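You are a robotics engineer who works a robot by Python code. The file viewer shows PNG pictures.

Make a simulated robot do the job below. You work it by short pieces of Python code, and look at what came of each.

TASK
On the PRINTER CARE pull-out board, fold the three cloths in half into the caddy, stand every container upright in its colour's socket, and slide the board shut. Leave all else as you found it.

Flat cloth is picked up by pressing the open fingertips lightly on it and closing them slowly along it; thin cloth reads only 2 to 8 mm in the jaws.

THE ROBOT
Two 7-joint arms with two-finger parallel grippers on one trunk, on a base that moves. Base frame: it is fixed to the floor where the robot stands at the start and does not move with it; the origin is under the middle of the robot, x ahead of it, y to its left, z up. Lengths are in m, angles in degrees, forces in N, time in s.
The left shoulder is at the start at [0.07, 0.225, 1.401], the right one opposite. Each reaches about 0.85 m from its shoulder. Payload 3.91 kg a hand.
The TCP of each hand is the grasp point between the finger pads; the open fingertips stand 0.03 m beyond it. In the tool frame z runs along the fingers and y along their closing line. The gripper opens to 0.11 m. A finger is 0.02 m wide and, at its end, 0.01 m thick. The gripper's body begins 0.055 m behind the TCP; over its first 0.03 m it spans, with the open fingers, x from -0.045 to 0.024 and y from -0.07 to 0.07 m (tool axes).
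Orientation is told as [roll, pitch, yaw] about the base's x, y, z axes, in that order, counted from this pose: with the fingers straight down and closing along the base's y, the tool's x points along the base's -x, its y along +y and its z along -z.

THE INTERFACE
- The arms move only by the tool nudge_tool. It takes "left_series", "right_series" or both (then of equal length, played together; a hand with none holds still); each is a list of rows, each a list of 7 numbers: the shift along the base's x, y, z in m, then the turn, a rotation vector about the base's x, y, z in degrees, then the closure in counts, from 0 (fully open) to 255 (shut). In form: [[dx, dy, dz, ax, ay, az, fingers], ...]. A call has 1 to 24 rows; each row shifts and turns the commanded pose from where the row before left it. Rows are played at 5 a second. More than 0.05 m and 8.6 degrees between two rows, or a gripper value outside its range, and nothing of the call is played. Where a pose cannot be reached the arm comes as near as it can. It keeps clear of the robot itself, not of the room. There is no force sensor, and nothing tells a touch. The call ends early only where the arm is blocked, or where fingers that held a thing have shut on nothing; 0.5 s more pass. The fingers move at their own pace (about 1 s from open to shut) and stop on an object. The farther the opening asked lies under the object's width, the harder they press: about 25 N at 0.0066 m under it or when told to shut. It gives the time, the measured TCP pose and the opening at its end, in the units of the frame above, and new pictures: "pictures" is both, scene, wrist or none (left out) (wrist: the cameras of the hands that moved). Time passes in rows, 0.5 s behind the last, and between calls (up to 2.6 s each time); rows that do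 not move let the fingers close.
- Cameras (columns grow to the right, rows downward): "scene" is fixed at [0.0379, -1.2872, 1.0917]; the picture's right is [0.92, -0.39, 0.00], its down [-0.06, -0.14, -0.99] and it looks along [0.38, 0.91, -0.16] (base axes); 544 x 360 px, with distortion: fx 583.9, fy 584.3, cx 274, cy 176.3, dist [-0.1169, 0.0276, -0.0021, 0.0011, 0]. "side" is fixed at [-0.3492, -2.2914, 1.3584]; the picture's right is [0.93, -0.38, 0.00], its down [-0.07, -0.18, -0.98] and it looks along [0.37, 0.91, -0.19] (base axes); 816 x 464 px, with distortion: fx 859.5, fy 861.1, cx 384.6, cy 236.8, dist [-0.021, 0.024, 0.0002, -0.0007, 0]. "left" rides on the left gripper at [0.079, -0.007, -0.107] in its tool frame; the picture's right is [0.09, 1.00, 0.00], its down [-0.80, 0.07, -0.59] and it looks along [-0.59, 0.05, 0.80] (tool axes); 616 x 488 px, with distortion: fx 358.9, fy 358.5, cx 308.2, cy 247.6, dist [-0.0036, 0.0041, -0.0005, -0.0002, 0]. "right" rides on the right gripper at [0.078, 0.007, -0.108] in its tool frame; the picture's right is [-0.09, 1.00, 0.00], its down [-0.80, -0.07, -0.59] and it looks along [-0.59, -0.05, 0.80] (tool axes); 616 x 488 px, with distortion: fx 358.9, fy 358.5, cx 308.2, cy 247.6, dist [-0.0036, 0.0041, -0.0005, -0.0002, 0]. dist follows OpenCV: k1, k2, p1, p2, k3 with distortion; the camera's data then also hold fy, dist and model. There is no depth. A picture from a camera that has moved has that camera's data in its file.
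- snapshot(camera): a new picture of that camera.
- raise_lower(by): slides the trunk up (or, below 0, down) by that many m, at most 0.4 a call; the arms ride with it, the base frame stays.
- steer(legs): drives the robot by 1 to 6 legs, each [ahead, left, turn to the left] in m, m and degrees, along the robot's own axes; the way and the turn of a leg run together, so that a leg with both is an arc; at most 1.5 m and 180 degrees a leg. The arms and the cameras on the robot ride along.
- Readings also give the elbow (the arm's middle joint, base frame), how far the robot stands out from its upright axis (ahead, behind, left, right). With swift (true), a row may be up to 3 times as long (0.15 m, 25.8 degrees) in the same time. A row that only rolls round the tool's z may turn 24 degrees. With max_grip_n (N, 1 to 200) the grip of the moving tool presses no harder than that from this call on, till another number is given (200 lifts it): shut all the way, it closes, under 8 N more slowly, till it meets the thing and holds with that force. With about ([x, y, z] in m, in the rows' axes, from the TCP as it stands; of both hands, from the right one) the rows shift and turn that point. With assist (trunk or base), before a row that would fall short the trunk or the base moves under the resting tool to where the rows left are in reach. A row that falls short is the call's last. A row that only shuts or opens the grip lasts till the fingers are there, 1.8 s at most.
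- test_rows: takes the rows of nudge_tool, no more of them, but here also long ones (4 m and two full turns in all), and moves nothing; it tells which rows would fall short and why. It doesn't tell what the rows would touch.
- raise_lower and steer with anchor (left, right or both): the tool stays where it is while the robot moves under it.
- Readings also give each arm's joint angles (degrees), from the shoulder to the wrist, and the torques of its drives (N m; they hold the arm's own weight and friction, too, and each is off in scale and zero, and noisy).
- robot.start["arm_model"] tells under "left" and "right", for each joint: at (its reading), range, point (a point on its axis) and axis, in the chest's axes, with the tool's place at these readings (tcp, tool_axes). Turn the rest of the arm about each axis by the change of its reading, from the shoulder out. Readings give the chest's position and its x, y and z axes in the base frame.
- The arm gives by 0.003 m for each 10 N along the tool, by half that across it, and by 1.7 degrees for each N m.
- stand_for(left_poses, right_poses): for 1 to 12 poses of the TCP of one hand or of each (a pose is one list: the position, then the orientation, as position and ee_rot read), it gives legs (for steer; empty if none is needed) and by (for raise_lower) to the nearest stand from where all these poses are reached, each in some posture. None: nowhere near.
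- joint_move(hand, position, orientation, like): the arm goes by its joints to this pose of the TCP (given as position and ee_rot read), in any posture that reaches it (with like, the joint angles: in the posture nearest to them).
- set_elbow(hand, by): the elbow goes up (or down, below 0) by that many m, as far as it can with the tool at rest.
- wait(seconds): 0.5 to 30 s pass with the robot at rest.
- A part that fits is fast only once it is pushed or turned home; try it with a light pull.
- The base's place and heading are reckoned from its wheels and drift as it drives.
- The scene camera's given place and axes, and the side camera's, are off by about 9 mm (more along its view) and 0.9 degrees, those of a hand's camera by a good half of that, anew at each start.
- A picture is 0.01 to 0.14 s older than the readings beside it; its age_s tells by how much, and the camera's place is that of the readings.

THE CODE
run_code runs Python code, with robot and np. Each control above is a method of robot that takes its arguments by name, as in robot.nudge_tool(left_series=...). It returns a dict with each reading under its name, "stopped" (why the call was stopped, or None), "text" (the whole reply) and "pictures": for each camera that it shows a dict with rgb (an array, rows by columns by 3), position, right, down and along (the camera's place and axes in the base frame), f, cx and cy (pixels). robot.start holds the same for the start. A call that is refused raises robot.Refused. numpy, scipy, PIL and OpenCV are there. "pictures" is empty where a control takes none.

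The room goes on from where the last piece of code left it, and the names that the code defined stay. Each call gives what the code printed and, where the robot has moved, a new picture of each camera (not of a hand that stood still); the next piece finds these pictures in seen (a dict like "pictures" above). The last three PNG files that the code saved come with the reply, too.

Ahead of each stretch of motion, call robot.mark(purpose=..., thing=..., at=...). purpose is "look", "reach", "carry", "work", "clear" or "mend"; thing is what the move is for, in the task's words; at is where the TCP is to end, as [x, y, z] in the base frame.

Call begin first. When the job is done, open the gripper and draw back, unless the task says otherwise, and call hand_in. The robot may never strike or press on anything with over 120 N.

Request:
begin()

```text
The code runs in /workdir/runs/start0.
t: 0.0
left_position: [0.4361, 0.2034, 0.9187]
left_ee_rot: [0.0, 0.1, 0.1]
left_gripper_width: 0.11
left_joint angles: [-3.1, -0.1, -2.7, 97.8, -2.4, -94.6, 5.2]
left_joint torques: [8.97, -0.44, -0.43, 7.77, 0.13, -0.04, 0.04]
left_elbow: [0.074, 0.224, 1.101]
right_position: [0.4113, -0.1661, 0.8877]
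right_ee_rot: [0.0, 0.0, 0.0]
right_gripper_width: 0.11
right_joint angles: [-6.7, 1.3, -10.9, 96.6, 5.1, -89.6, 5.9]
right_joint torques: [7.73, -1.52, -0.88, 8.16, 0.04, -0.12, 0.02]
right_elbow: [0.054, -0.228, 1.101]
trunk travel left (down, up): [-0.896, 0.044]
robot x, y, heading: [0.0005, -0.0002, -0.0]
stands out: [0.48, 0.26, 0.28, 0.28]
chest position: [0.0037, 0.0002, 1.401]
chest axes: [[1.0, 0.0, -0.0026], [0.0, 1.0, -0.0001], [0.0026, 0.0001, 1.0]]
at 0 s; pictures: scene, right, left, side
```

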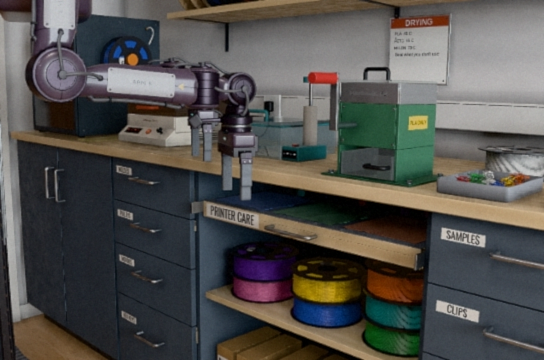

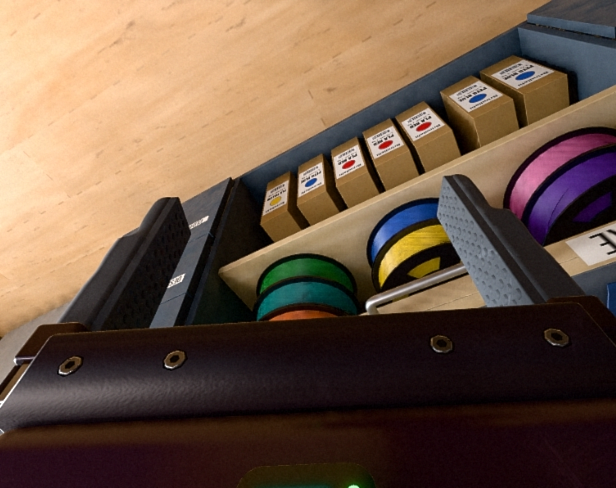

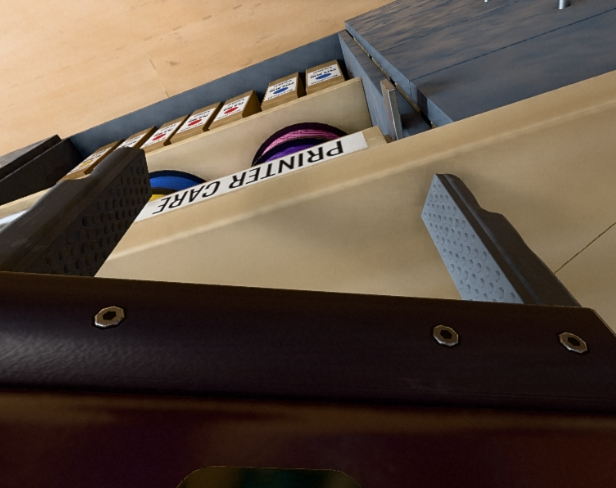

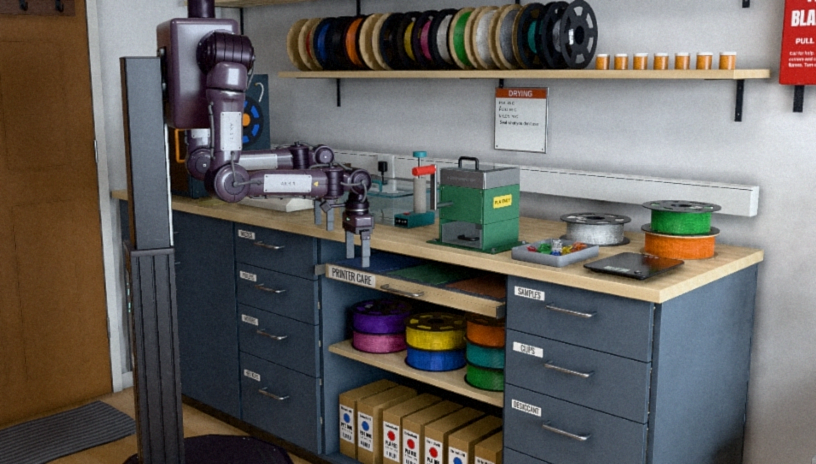

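```python
import cv2, json
from PIL import Image
print(robot.start.keys())
P=robot.start['pictures']
for k,v in P.items():
    print(k,{a:(b if a!='rgb' else b.shape) for a,b in v.items()})
print(robot.start['arm_model'])
def crop(p,box,s,name):
    im=Image.fromarray(p['rgb']).crop(box)
    im=im.resize((int(im.width*s),int(im.height*s)),Image.LANCZOS); im.save(name)
crop(P['scene'],(170,150,480,330),4,'a.png')
crop(P['side'],(290,210,590,400),4,'b.png')
print([x for x in dir(robot) if not x.startswith('_')])
```

```text
dict_keys(['stopped', 'text', 't', 'left_position', 'left_ee_rot', 'left_gripper_width', 'left_joint angles', 'left_joint torques', 'left_elbow', 'right_position', 'right_ee_rot', 'right_gripper_width', 'right_joint angles', 'right_joint torques', 'right_elbow', 'trunk travel left (down, up)', 'robot x, y, heading', 'stands out', 'chest position', 'chest axes', 'pictures', 'arm_model'])
scene {'position': array([ 0.0379, -1.2872,  1.0917]), 'right': array([ 0.9221, -0.387 ,  0.    ]), 'down': array([-0.0603, -0.1436, -0.9878]), 'along': array([ 0.3822,  0.9108, -0.1558]), 'f': 583.9, 'cx': 274.0, 'cy': 176.3, 'fy': 584.3, 'dist': array([-0.1169,  0.0276, -0.0021,  0.0011,  0.    ]), 'model': 'radial', 'age_s': 0.127, 'rgb': (360, 544, 3)}
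right {'position': array([ 0.3346, -0.1588,  0.9952]), 'right': array([ 0.0882,  0.9961, -0.0017]), 'down': array([ 0.8008, -0.0699,  0.595 ]), 'along': array([ 0.5925, -0.0539, -0.8038]), 'f': 358.9, 'cx': 308.2, 'cy': 247.6, 'fy': 358.5, 'dist': array([-0.0036,  0.0041, -0.0005, -0.0002,  0.    ]), 'model': 'radial', 'age_s': 0.11, 'rgb': (488, 616, 3)}
left {'position': array([0.3577, 0.1972, 1.0261]), 'right': array([-0.0892,  0.996 , -0.0026]), 'down': array([0.8009, 0.0733, 0.5943]), 'along': array([ 0.592 ,  0.0509, -0.8043]), 'f': 358.9, 'cx': 308.2, 'cy': 247.6, 'fy': 358.5, 'dist': array([-0.0036,  0.0041, -0.0005, -0.0002,  0.    ]), 'model': 'radial', 'age_s': 0.115, 'rgb': (488, 616, 3)}
side {'position': array([-0.3492, -2.2914,  1.3584]), 'right': array([ 0.9265, -0.3763,  0.    ]), 'down': array([-0.0724, -0.1784, -0.9813]), 'along': array([ 0.3692,  0.9092, -0.1925]), 'f': 859.5, 'cx': 384.6, 'cy': 236.8, 'fy': 861.1, 'dist': array([-0.021 ,  0.024 ,  0.0002, -0.0007,  0.    ]), 'model': 'radial', 'age_s': 0.103, 'rgb': (464, 816, 3)}
{'left': {'at': [-3.13, -0.08, -2.72, 97.82, -2.43, -94.62, 5.21], 'range': [[-66.0, 170.0], [-23.0, 147.0], [-147.0, 147.0], [2.0, 144.0], [-84.0, 84.0], [-115.0, 115.0], [-172.0, 172.0]], 'point': [[0.0663, 0.1548, 0.0004], [0.0663, 0.2248, 0.0004], [0.0616, 0.2247, -0.0895], [0.0707, 0.2235, -0.3002], [0.356, 0.21, -0.2961], [0.4304, 0.2033, -0.2897], [0.4307, 0.2033, -0.3447]], 'axis': [[0.0, -1.0, -0.0001], [0.9986, 0.0, -0.052], [0.052, 0.0013, 0.9986], [-0.0473, -0.9989, 0.0038], [-0.0842, 0.0078, 0.9964], [-0.0894, -0.996, 0.0002], [-0.0041, 0.0006, 1.0]], 'slides': [False, False, False, False, False, False, False], 'tcp': [0.4312, 0.2032, -0.4797], 'tool_axes': [[-1.0, -0.0014, -0.0041], [-0.0014, 1.0, -0.0006], [0.0041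, -0.0006, -1.0]]}, 'right': {'at': [-6.75, 1.28, -10.86, 96.55, 5.05, -89.57, 5.88], 'range': [[-66.0, 170.0], [-23.0, 147.0], [-147.0, 147.0], [2.0, 144.0], [-84.0, 84.0], [-115.0, 115.0], [-172.0, 172.0]], 'point': [[0.0663, -0.1552, 0.0003], [0.0663, -0.2252, 0.0003], [0.056, -0.2272, -0.089], [0.0513, -0.2281, -0.2999], [0.3311, -0.174, -0.3208], [0.4057, -0.1663, -0.321], [0.406, -0.1663, -0.376]], 'axis': [[0.0, -1.0, -0.0001], [-0.9934, 0.0, 0.1149], [-0.1149, -0.0223, -0.9931], [0.1897, -0.9818, 0.0001], [-0.0029, -0.0007, -1.0], [0.1025, -0.9947, 0.0004], [0.0046, 0.0001, -1.0]], 'slides': [False, False, False, False, False, False, False], 'tcp': [0.4066, -0.1663, -0.511], 'tool_axes': [[-1.0, -0.0001, -0.0046], [-0.0001, 1.0, 0.0001], [0.0046, 0.0001, -1.0]]}}
['Refused', 'start']
at 0 s; pictures: a.png, b.png
```

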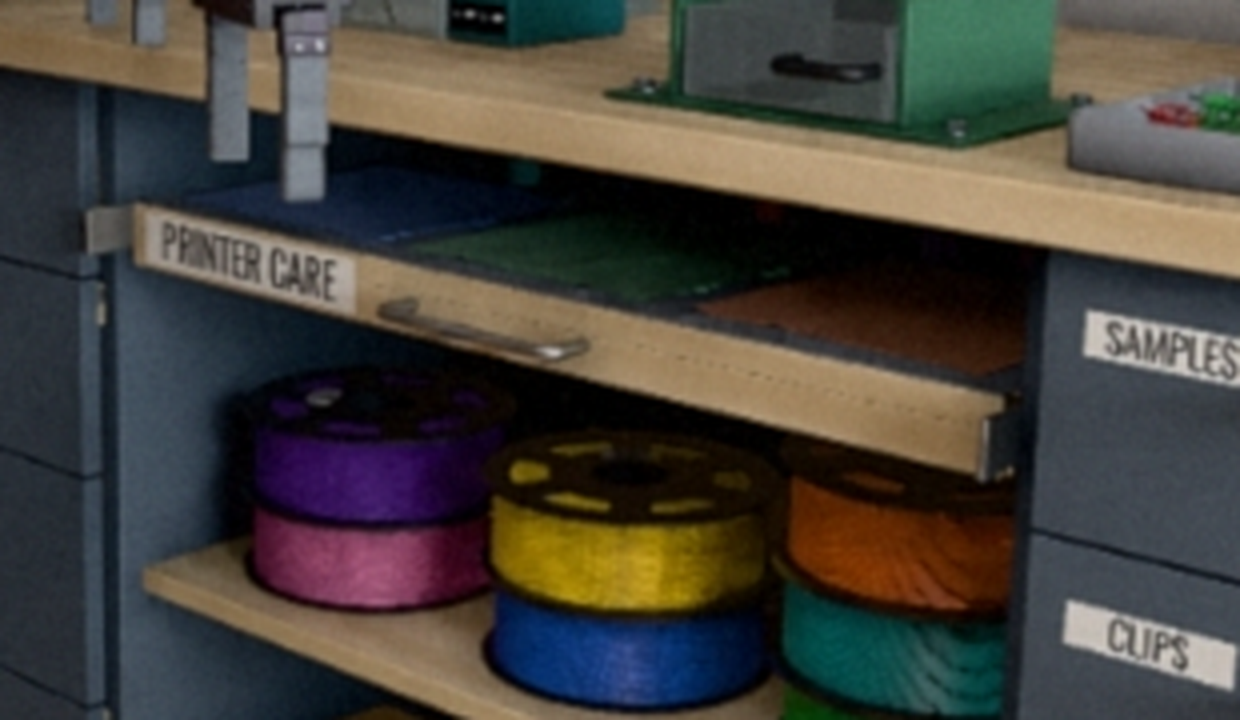

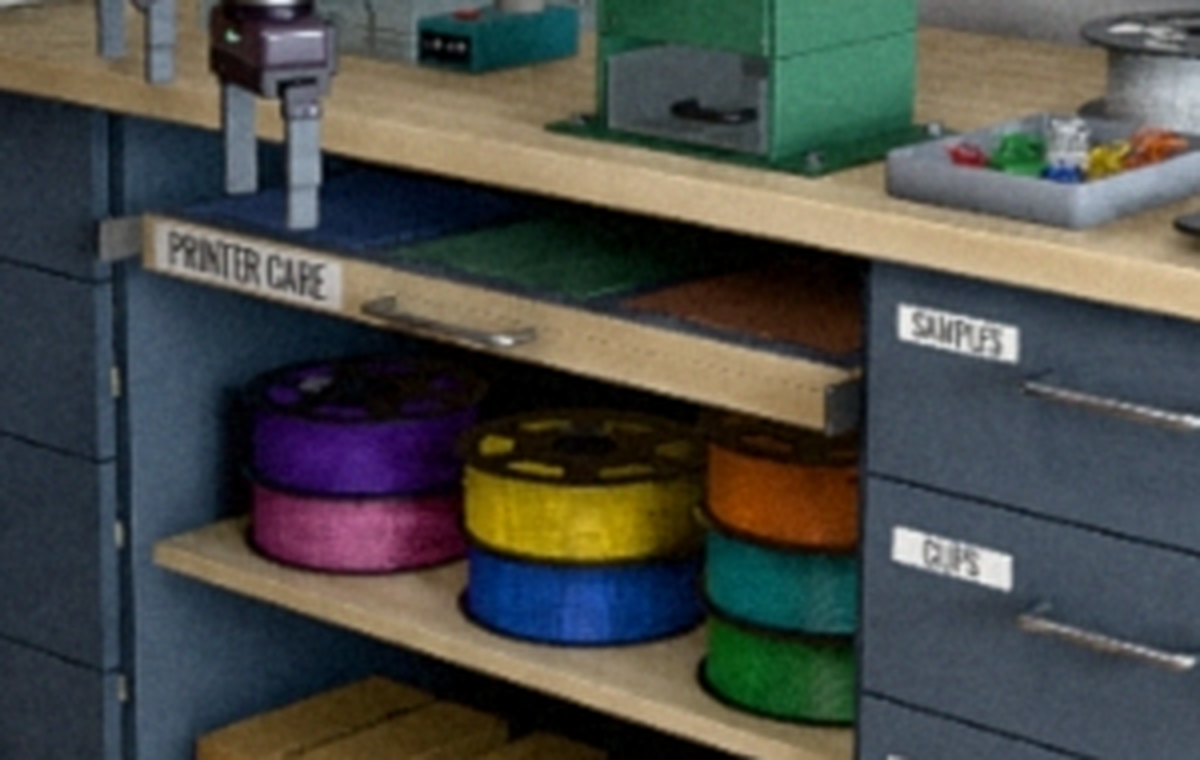

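```python
from scipy.spatial.transform import Rotation as Rot
from scipy.optimize import least_squares
np.set_printoptions(precision=4,suppress=True)
def KK(p): return np.array([[p['f'],0,p['cx']],[0,p.get('fy',p['f']),p['cy']],[0,0,1.]])
def RR(p):
    R=np.array([p['right'],p['down'],p['along']],float)
    U,S,Vt=np.linalg.svd(R); return U@Vt
def ray(p,uv):
    n=cv2.undistortPoints(np.array([[uv]],float),KK(p),np.array(p['dist'],float))[0,0]
    d=RR(p).T@np.array([n[0],n[1],1.]); return np.array(p['position'],float),d/np.linalg.norm(d)
def proj(p,X):
    X=np.atleast_2d(np.array(X,float))
    c=(X-np.array(p['position']))@RR(p).T
    return cv2.projectPoints(c,np.zeros(3),np.zeros(3),KK(p),np.array(p['dist'],float))[0][:,0]
def onz(p,uv,z):
    o,d=ray(p,uv); return o+d*(z-o[2])/d[2]
def tri(*obs):
    A=np.zeros((3,3));b=np.zeros(3)
    for p,uv in obs:
        o,d=ray(p,uv);M=np.eye(3)-np.outer(d,d);A+=M;b+=M@o
    X=np.linalg.solve(A,b)
    return X,[np.round(proj(p,X)[0]-np.array(uv),1) for p,uv in obs]
def crop(p,box,s,name,gamma=1.0,grid=0):
    a=p['rgb'] if isinstance(p,dict) else p
    a=(255*(a/255.)**gamma).astype(np.uint8)
    im=Image.fromarray(a).crop(box)
    im=np.array(im.resize((int(im.width*s),int(im.height*s)),Image.BICUBIC))
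    if grid:
        for x in range((box[0]//grid+1)*grid,box[2],grid):
            X=int((x-box[0]+.5)*s);cv2.line(im,(X,0),(X,8),(255,255,0),1);cv2.putText(im,str(x),(X-12,20),0,.4,(255,255,0),1)
        for y in range((box[1]//grid+1)*grid,box[3],grid):
            Y=int((y-box[1]+.5)*s);cv2.line(im,(0,Y),(8,Y),(255,255,0),1);cv2.putText(im,str(y),(10,Y+4),0,.4,(255,255,0),1)
    Image.fromarray(im).save(name)
crop(P['right'],(340,180,616,340),5,'a.png',0.8,20)
crop(P['left'],(0,20,460,260),3,'b.png',0.8,20)
```

```text
at 0 s; pictures: a.png, b.png
```

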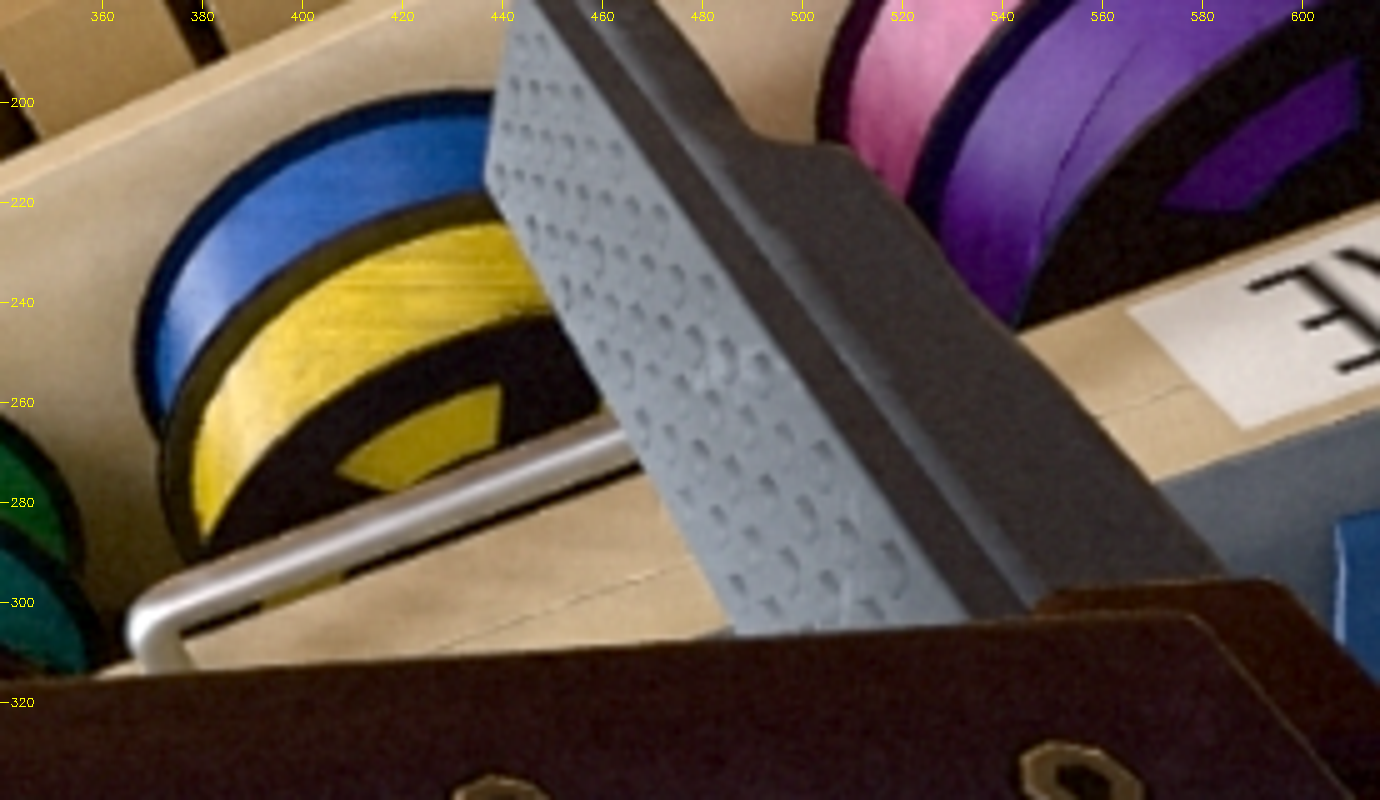

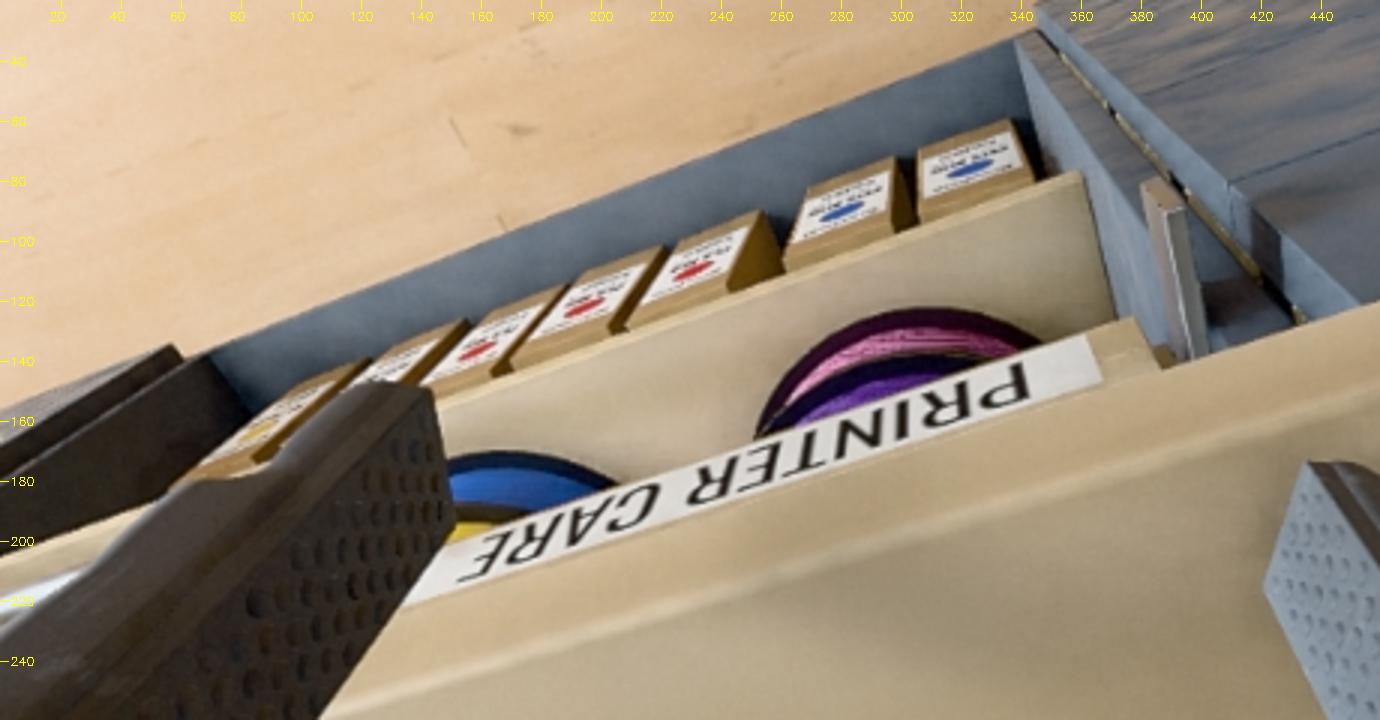

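```python
sc=lambda x,y:(P['scene'],(170+x/4-.5,150+y/4-.5))
sd=lambda x,y:(P['side'],(290+x/4-.5,210+y/4-.5))
R_=lambda x,y:(P['right'],(x,y)); L_=lambda x,y:(P['left'],(x,y))
print('BR',tri(sc(355,316),sd(341,313),R_(565,241.5)))
print('TR',tri(sc(355,262),sd(341,265),R_(588.5,265)))
print('BL',tri(sc(148,262),sd(157,270),L_(361.5,131)))
print('TL',tri(sc(148,208),sd(156,220),L_(366.5,146)))
print('hR',tri(sc(548,353),sd(502,341),R_(369,305)))
print('hL',tri(sc(383,313),sd(367,309)))
print('boardTR',tri(sc(985,415),sd(830,385)))
print('boardTL',tri(sc(137,204),sd(144,214)))
print('shelf FL',tri(sc(145,570),sd(155,544),L_(359,77)))
crop(P['scene'],(0,0,544,360),2.5,'a.png',0.7,20)
crop(P['side'],(100,100,816,464),2,'b.png',0.7,20)
```

```text
BR (array([0.5675, 0.0719, 0.7127]), [array([1.1, 5.1]), array([-3.3, -2.9]), array([-1.8,  8.3])])
TR (array([0.5681, 0.0729, 0.7487]), [array([1.1, 4.8]), array([-3.3, -2.5]), array([-1.7,  9.1])])
BL (array([0.4746, 0.2477, 0.7168]), [array([-1.1,  5.6]), array([-4.5, -3.4]), array([-7.8, 19.9])])
TL (array([0.4743, 0.2468, 0.7562]), [array([-1.4,  5.4]), array([-4.4, -2.9]), array([-8.9, 22.8])])
hR (array([ 0.6156, -0.12  ,  0.732 ]), [array([2.7, 5. ]), array([-3.5, -2.6]), array([0.1, 5.2])])
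hL (array([-0.4157, -2.4368,  1.3997]), [array([-3.5, -0.1]), array([39.4,  0.9])])
boardTR (array([ 0.8318, -0.2321,  0.7048]), [array([-0.3,  2.8]), array([ 0.3, -2.3])])
boardTL (array([ 0.3619, -0.1244,  0.8456]), [array([-1.8,  2.8]), array([ 1.4, -2.1])])
shelf FL (array([0.4752, 0.2717, 0.4829]), [array([-0.6,  5.2]), array([-5.1, -3.6]), array([-5. , 13.8])])
at 0 s; pictures: a.png, b.png
```

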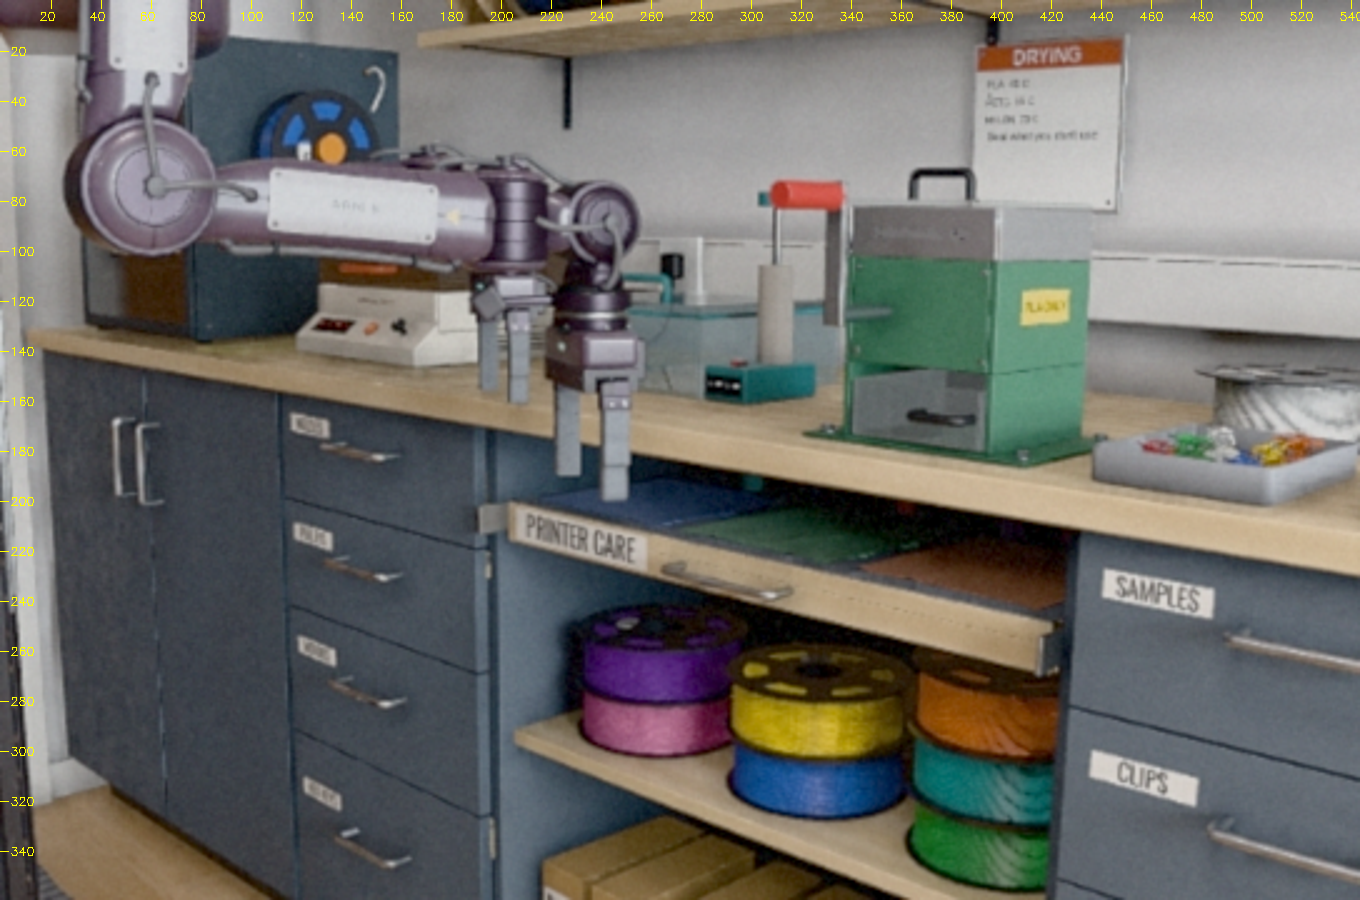

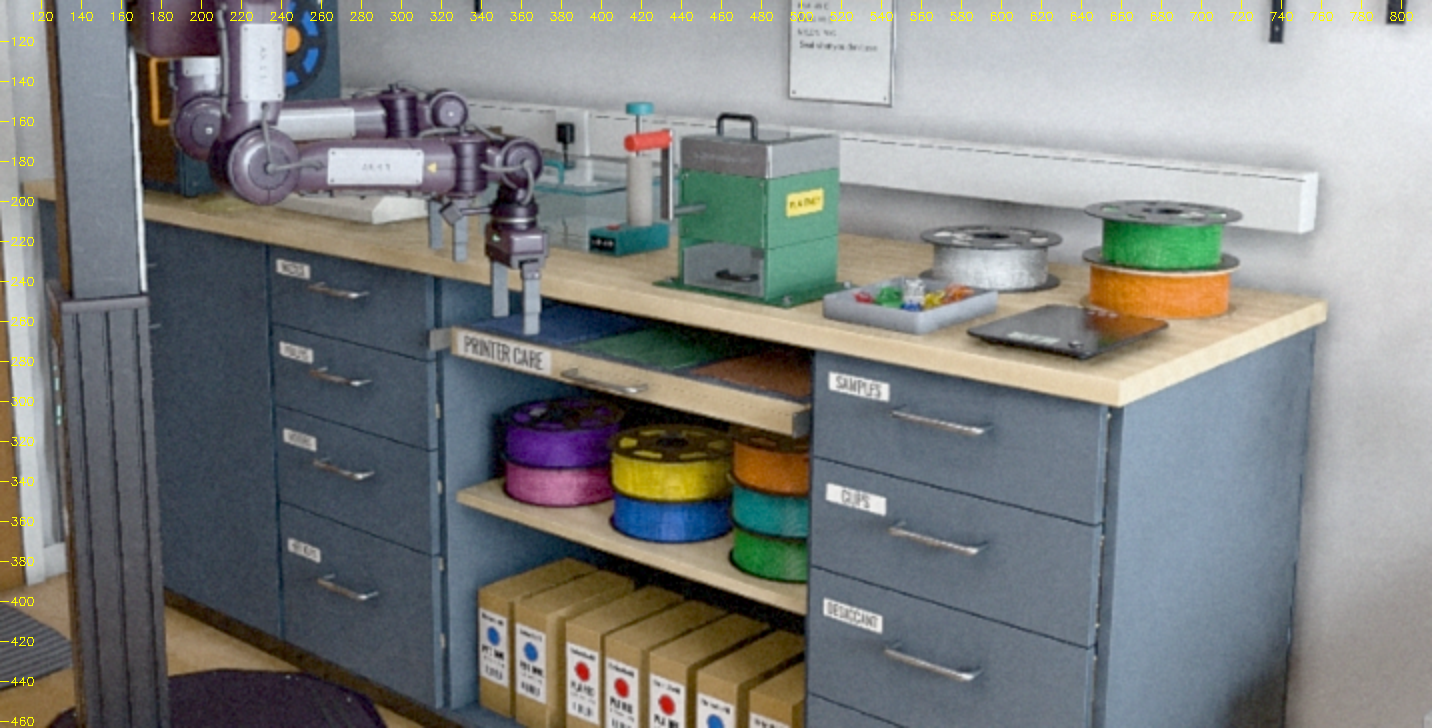

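```python
def mosaic(items,name,cols=2):
    ims=[]
    for p,box,s,g,grid in items:
        crop(p,box,s,'_t.png',g,grid); ims.append(Image.open('_t.png').copy())
    import os; os.remove('_t.png')
    W=max(i.width for i in ims);H=max(i.height for i in ims)
    rows=(len(ims)+cols-1)//cols
    M=Image.new('RGB',(W*cols,H*rows))
    for k,i in enumerate(ims): M.paste(i,((k%cols)*W,(k//cols)*H))
    M.save(name)
mosaic([(P['right'],(130,170,220,260),7,.6,10),(P['right'],(410,155,500,245),7,.6,10),(P['left'],(90,125,180,215),7,.6,10),(P['left'],(400,150,490,240),7,.6,10)],'a.png')
mosaic([(P['scene'],(180,130,270,220),8,.7,10),(P['side'],(300,195,390,285),8,.7,10)],'b.png')
def toolR(e): return Rot.from_euler('xyz',e,degrees=True).as_matrix()@np.diag([-1.,1,-1])
S=robot.start
for h in ['right','left']:
    R=toolR(S[h+'_ee_rot']);t=np.array(S[h+'_position'])
    pts=[t+R@np.array([x,y,.03]) for y in(-.055,.055) for x in (.01,-.01)]
    print(h,proj(P[h],pts))
    pts=[t+R@np.array([0,y,.03]) for y in(-.06,.06)]
    print(proj(P['scene'],pts),proj(P['side'],pts))
```

```text
right [[177.336  191.3946]
 [190.5552 230.1701]
 [438.664  170.4688]
 [432.936  212.2322]]
[[240.2468 204.9361]
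 [221.6249 194.4137]] [[356.9661 262.7162]
 [341.8245 253.7235]]
left [[176.8347 174.211 ]
 [182.6478 215.4043]
 [436.7823 195.2493]
 [423.803  233.5642]]
[[200.9741 164.918 ]
 [189.0131 159.408 ]] [[322.1426 226.7544]
 [310.2444 220.3468]]
at 0 s; pictures: a.png, b.png
```

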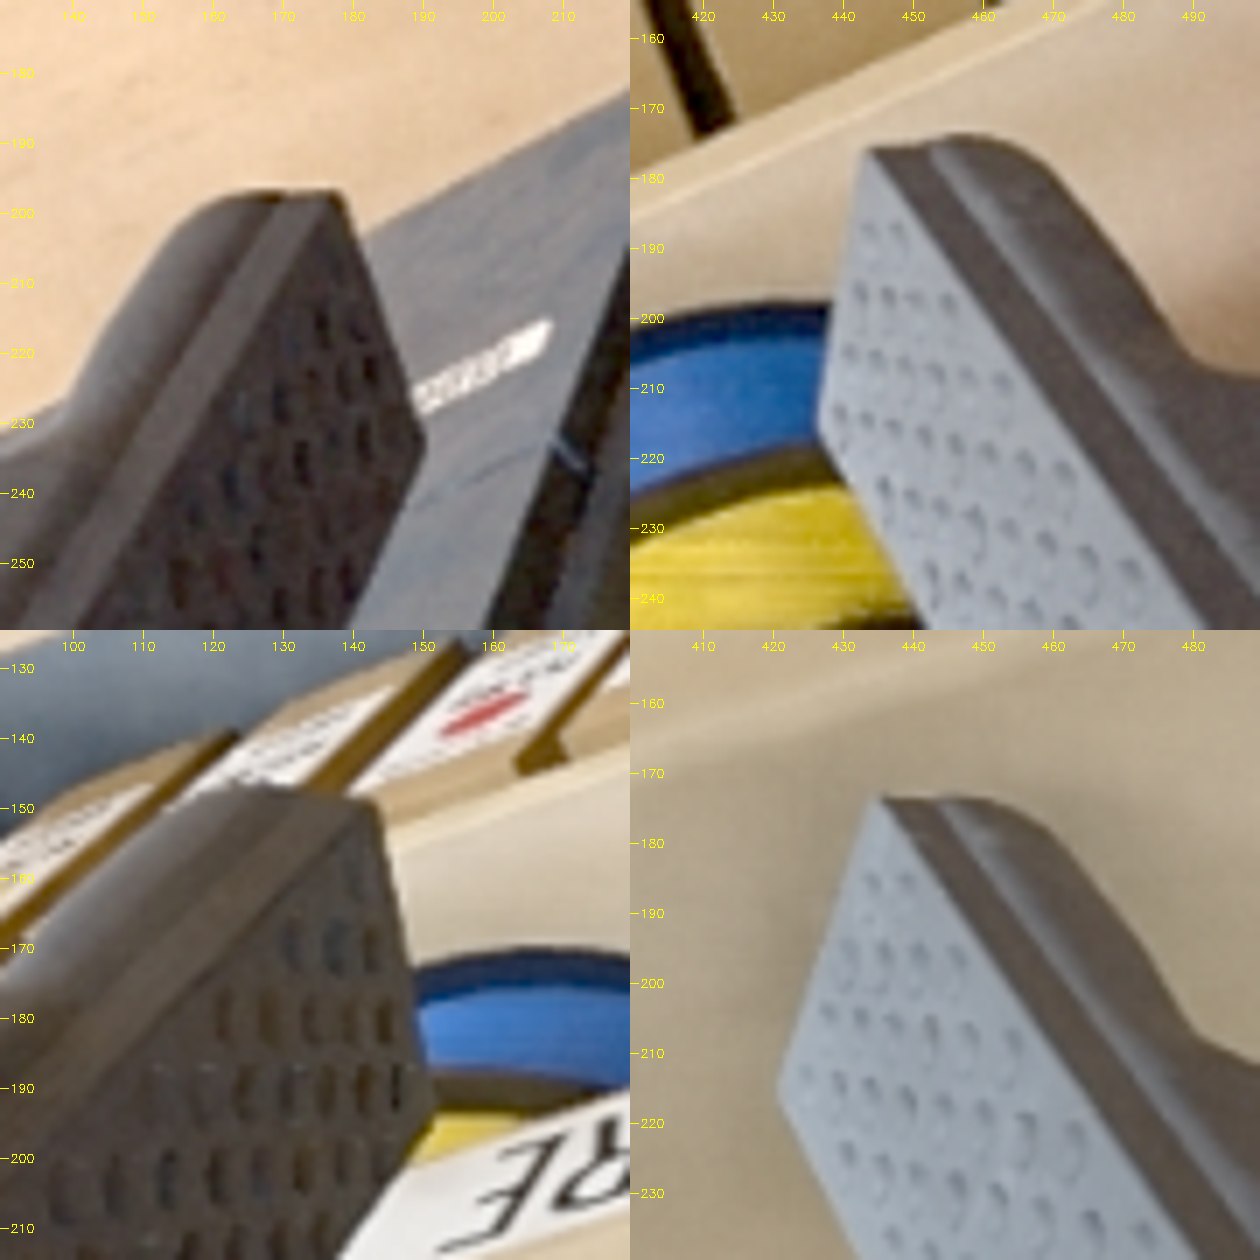

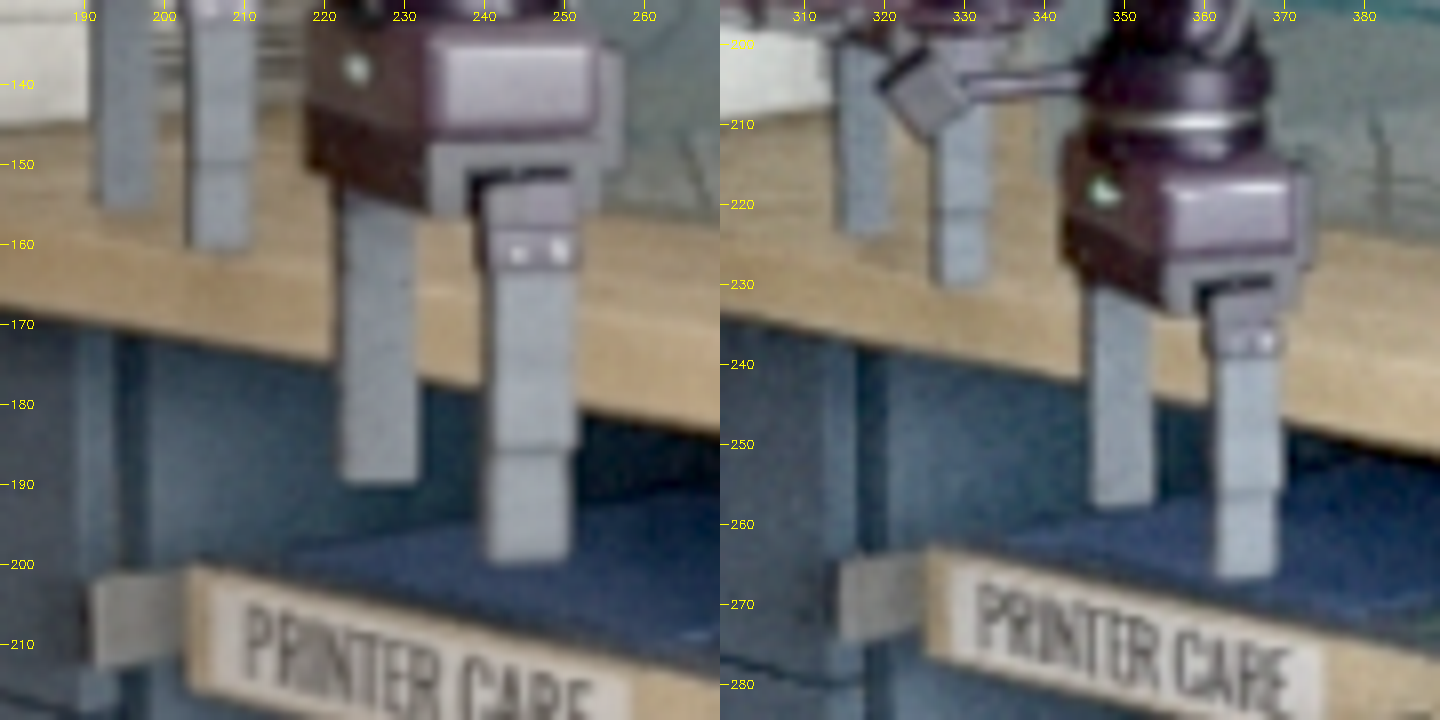

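```python
CAL={k:np.zeros(6) for k in ['scene','side','left','right']}
def cor(p,name,c=None):
    c=CAL[name] if c is None else c
    R=RR(p); q=dict(p)
    q['position']=np.array(p['position'])+R.T@c[:3]
    R2=Rot.from_rotvec(c[3:]).as_matrix()@R
    q['right'],q['down'],q['along']=R2
    return q
known=[] # (pic,name,uv,X,sigma)
for h,uvs in [('right',[(178,197),(190.5,233),(443.5,175.7),(436.3,215.7)]),('left',[(143,149),(151.7,195),(435,173.3),(420.5,215.3)])]:
    R=toolR(S[h+'_ee_rot']);t=np.array(S[h+'_position'])
    pts=[t+R@np.array([x,y,.03]) for y in(-.055,.055) for x in (.01,-.01)]
    for X,uv in zip(pts,uvs): known.append((P[h],h,uv,X,1.5))
for h,a,b in [('right',[(245.5,199.7),(227,189.8)],[(365.3,266.7),(349.8,257.7)]),('left',[(207,160.7),(195.3,155.7)],[(329.8,230.3),(317.5,223.8)])]:
    R=toolR(S[h+'_ee_rot']);t=np.array(S[h+'_position'])
    pts=[t+R@np.array([0,y,.03]) for y in(-.063,.055)]
    for X,u1,u2 in zip(pts,a,b):
        known.append((P['scene'],'scene',u1,X,.5));known.append((P['side'],'side',u2,X,.5))
def o(n,t): return (t[0],n,t[1])
s2=lambda x,y:(P['scene'],'scene',(x/2.5-.5,y/2.5-.5))
d2=lambda x,y:(P['side'],'side',(100+x/2-.5,100+y/2-.5))
free={
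'BR':[o('scene',sc(355,316)),o('side',sd(341,313)),o('right',R_(565,241.5))],
'TR':[o('scene',sc(355,262)),o('side',sd(341,265)),o('right',R_(588.5,265))],
'BL':[o('scene',sc(148,262)),o('side',sd(157,270)),o('left',L_(361.5,131))],
'TL':[o('scene',sc(148,208)),o('side',sd(156,220)),o('left',L_(366.5,146))],
'hR':[o('scene',sc(548,353)),o('side',sd(502,341)),o('right',R_(369,305))],
'hL':[o('scene',sc(383,313)),o('side',sd(367,309))],
'bTR':[o('scene',sc(985,415)),o('side',sd(830,385))],
'bTL':[o('scene',sc(137,204)),o('side',sd(144,214))],
'bBL':[o('scene',sc(137,264)),o('side',sd(144,268)),o('left',L_(376,126))],
'shL':[o('scene',sc(145,570)),o('side',sd(155,544)),o('left',L_(359.5,77)),o('right',R_(616,85))][:3],
'shR':[o('right',R_(219,270))],
}
free.pop('shR')
names=list(free)
X0={n:np.array([.56,0,.73]) for n in names}
def res(v):
    C={k:v[6*i:6*i+6] for i,k in enumerate(CAL)}
    X={n:v[24+3*i:27+3*i] for i,n in enumerate(names)}
    yaw,off=v[-2:]; nrm=np.array([np.cos(yaw),np.sin(yaw),0])
    r=[]
    for k in C:
        f=1 if k in('scene','side') else .6
        r+=list(C[k]/(f*np.array([.006,.006,.012,.011,.011,.011])))
    for p,n,uv,Xk,s in known: r+=list((proj(cor(p,n,C[n]),Xk)[0]-uv)/s)
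    for n in names:
        for p,c,uv in free[n]: r+=list((proj(cor(p,c,C[c]),X[n])[0]-uv)/(.7 if c in('scene','side') else 1.2))
    for n in ['BR','TR','BL','TL','bTR','bTL','bBL']: r.append((X[n]@nrm-off)/.001)
    r+=[(X['BR'][2]-X['BL'][2])/.001,(X['TR'][2]-X['TL'][2])/.001,(X['bTR'][2]-X['bTL'][2])/.002,(X['hR'][2]-X['hL'][2])/.001,((X['hR']-X['hL'])@nrm)/.001]
    r+=list((X['BR']-X['TR'])[:2]/.001)+list((X['BL']-X['TL'])[:2]/.001)
    return np.array(r)
v0=np.concatenate([np.zeros(24)]+[X0[n] for n in names]+[[.4,.55]])
sol=least_squares(res,v0,x_scale=.01)
v=sol.x
for i,k in enumerate(CAL): CAL[k]=v[6*i:6*i+6].copy(); print(k,CAL[k][:3],np.degrees(CAL[k][3:]))
XX={n:v[24+3*i:27+3*i] for i,n in enumerate(names)}
yaw,off=v[-2:]
nrm=np.array([np.cos(yaw),np.sin(yaw),0]);tng=np.array([-nrm[1],nrm[0],0])
print(np.degrees(yaw),off,sol.cost)
for n in names: print(n,XX[n],XX[n]@nrm,XX[n]@tng)
cov=np.linalg.inv(sol.jac.T@sol.jac);print(np.sqrt(np.diag(cov))[24:])
print(np.round(sol.fun,1))
```

```text
scene [ 0.0006  0.0071 -0.0158] [0.0714 0.4631 0.8138]
side [-0.0034 -0.0036  0.0117] [-0.1324  0.4316 -0.2105]
left [0.0059 0.006  0.0159] [ 0.1725 -0.2276 -0.0728]
right [-0.0005 -0.002   0.0021] [-0.0334  0.1284  0.0349]
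22.295802997523612 0.5304528534489343 18.572677765137417
BR [0.5487 0.0607 0.7187] 0.530700259694831 -0.15199776130261283
TR [0.5486 0.0605 0.7549] 0.5305083837179286 -0.1521134756629459
BL [0.4674 0.2579 0.7182] 0.5303183350161519 0.061263956342725884
TL [0.4672 0.2577 0.7552] 0.5300438931501698 0.061176753121449476
hR [ 0.5995 -0.1226  0.736 ] 0.5082034960183577 -0.3408659179891113
hL [0.5472 0.0046 0.7356] 0.508052673020591 -0.2033992218233409
bTR [ 0.725  -0.3703  0.7554] 0.5303343009473861 -0.6176667319868853
bTL [0.4624 0.2709 0.7571] 0.5306098725986358 0.07517384330956318
bBL [0.4628 0.2701 0.7149] 0.5306549290171514 0.07430682551022175
shL [0.4707 0.2852 0.4792] 0.5436697257313828 0.08529756731132537
[0.0016 0.0025 0.0014 0.0016 0.0025 0.0013 0.001  0.0013 0.0015 0.001
 0.0012 0.0014 0.0018 0.0017 0.0015 0.0015 0.0034 0.0016 0.0045 0.0061
 0.002  0.0013 0.0031 0.0017 0.0011 0.0015 0.0018 0.002  0.0031 0.0027
 0.0091 0.0013]
[ 0.1  1.2 -1.3  0.1  0.7  1.3 -0.6 -0.6  1.  -0.2  0.7 -0.3  1.6  1.7
  2.2  0.5 -0.6 -0.2 -0.2 -0.6  0.3 -0.1  0.3  0.1 -0.1 -0.9  0.4  1.
 -0.4 -0.7  0.3  0.6  0.1 -0.6  0.4  0.7 -0.2 -0.6 -0.1  0.8 -0.4  0.7
 -0.4 -0.3  0.5  0.1  0.4 -0.2 -0.4  0.  -0.1 -0.  -0.3 -0.7  0.9  0.3
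 -0.3  0.2 -0.1  0.  -0.4 -0.4 -0.2 -0.1 -0.2  0.4  0.1  0.5  0.1 -0.2
 -0.3 -1.2 -0.3 -0.1 -0.1  0.9 -0.3  0.5  0.3  0.8  0.3  0.3 -0.4  0.3
  0.  -0.1  0.4 -0.6 -0.3 -0.2  0.3 -0.2 -0.3 -0.5 -0.3  0.2  0.1  0.7
  0.2 -0.4  0.7  0.   0.1 -0.6  0.2 -0.3 -0.1  0.3  0.  -0.1  0.2  0.1
 -0.1 -0.4 -0.1  0.2  0.2  0.5 -0.2 -0.9  0.4  0.2  0.1  0.2  0.2  0.2]
at 0 s; pictures: none, as the robot has not moved
```

```python
def avg(cam,n=8):
    ims=[]
    for i in range(n):
        r=robot.snapshot(camera=cam); p=r['pictures'][cam]; ims.append(p['rgb'].astype(float))
    q=dict(p); q['rgb']=np.mean(ims,0); return q
A0={c:avg(c,12) for c in ['scene','side']}
print(np.abs(A0['scene']['rgb']-P['scene']['rgb']).mean())
crop(A0['scene'],(190,165,450,285),5.5,'a.png',0.45,20)
crop(A0['side'],(300,235,530,335),6,'b.png',0.45,20)
Cm=np.array([nrm,tng,[0,0,1]]) # base->cab
def onplane(p,uv,N,d):
    o_,d_=ray(p,uv); return o_+d_*(d-o_@N)/(d_@N)
# counter edge lines
def line_fit(obs):
    def f(x):
        r=[]
        for p,uv in obs:
            X=onplane(p,uv,nrm,x[0]); r.append(X[2]-x[1])
        return r
    s=least_squares(f,[.5,.88]);return s.x,np.round(s.fun,4)
pl=cor(P['left'],'left');ps=cor(P['scene'],'scene');pd=cor(P['side'],'side')
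print('under',line_fit([(pl,(459,121)),(pl,(135,222)),(ps,(180,168.5)),(ps,(430,211.5)),(pd,(300,233.5)),(pd,(505,274))]))
print('top',line_fit([(pl,(459,150)),(pl,(110,257)),(ps,(180,158.5)),(ps,(430,196))]))
```

```text
1.4582112098311546
under (array([0.4923, 0.8512]), array([-0.0045,  0.0048, -0.0051,  0.0033, -0.0023,  0.0039]))
top (array([0.4929, 0.8794]), array([-0.0051,  0.0056, -0.0048,  0.0043]))
at 0 s; pictures: a.png, b.png
```

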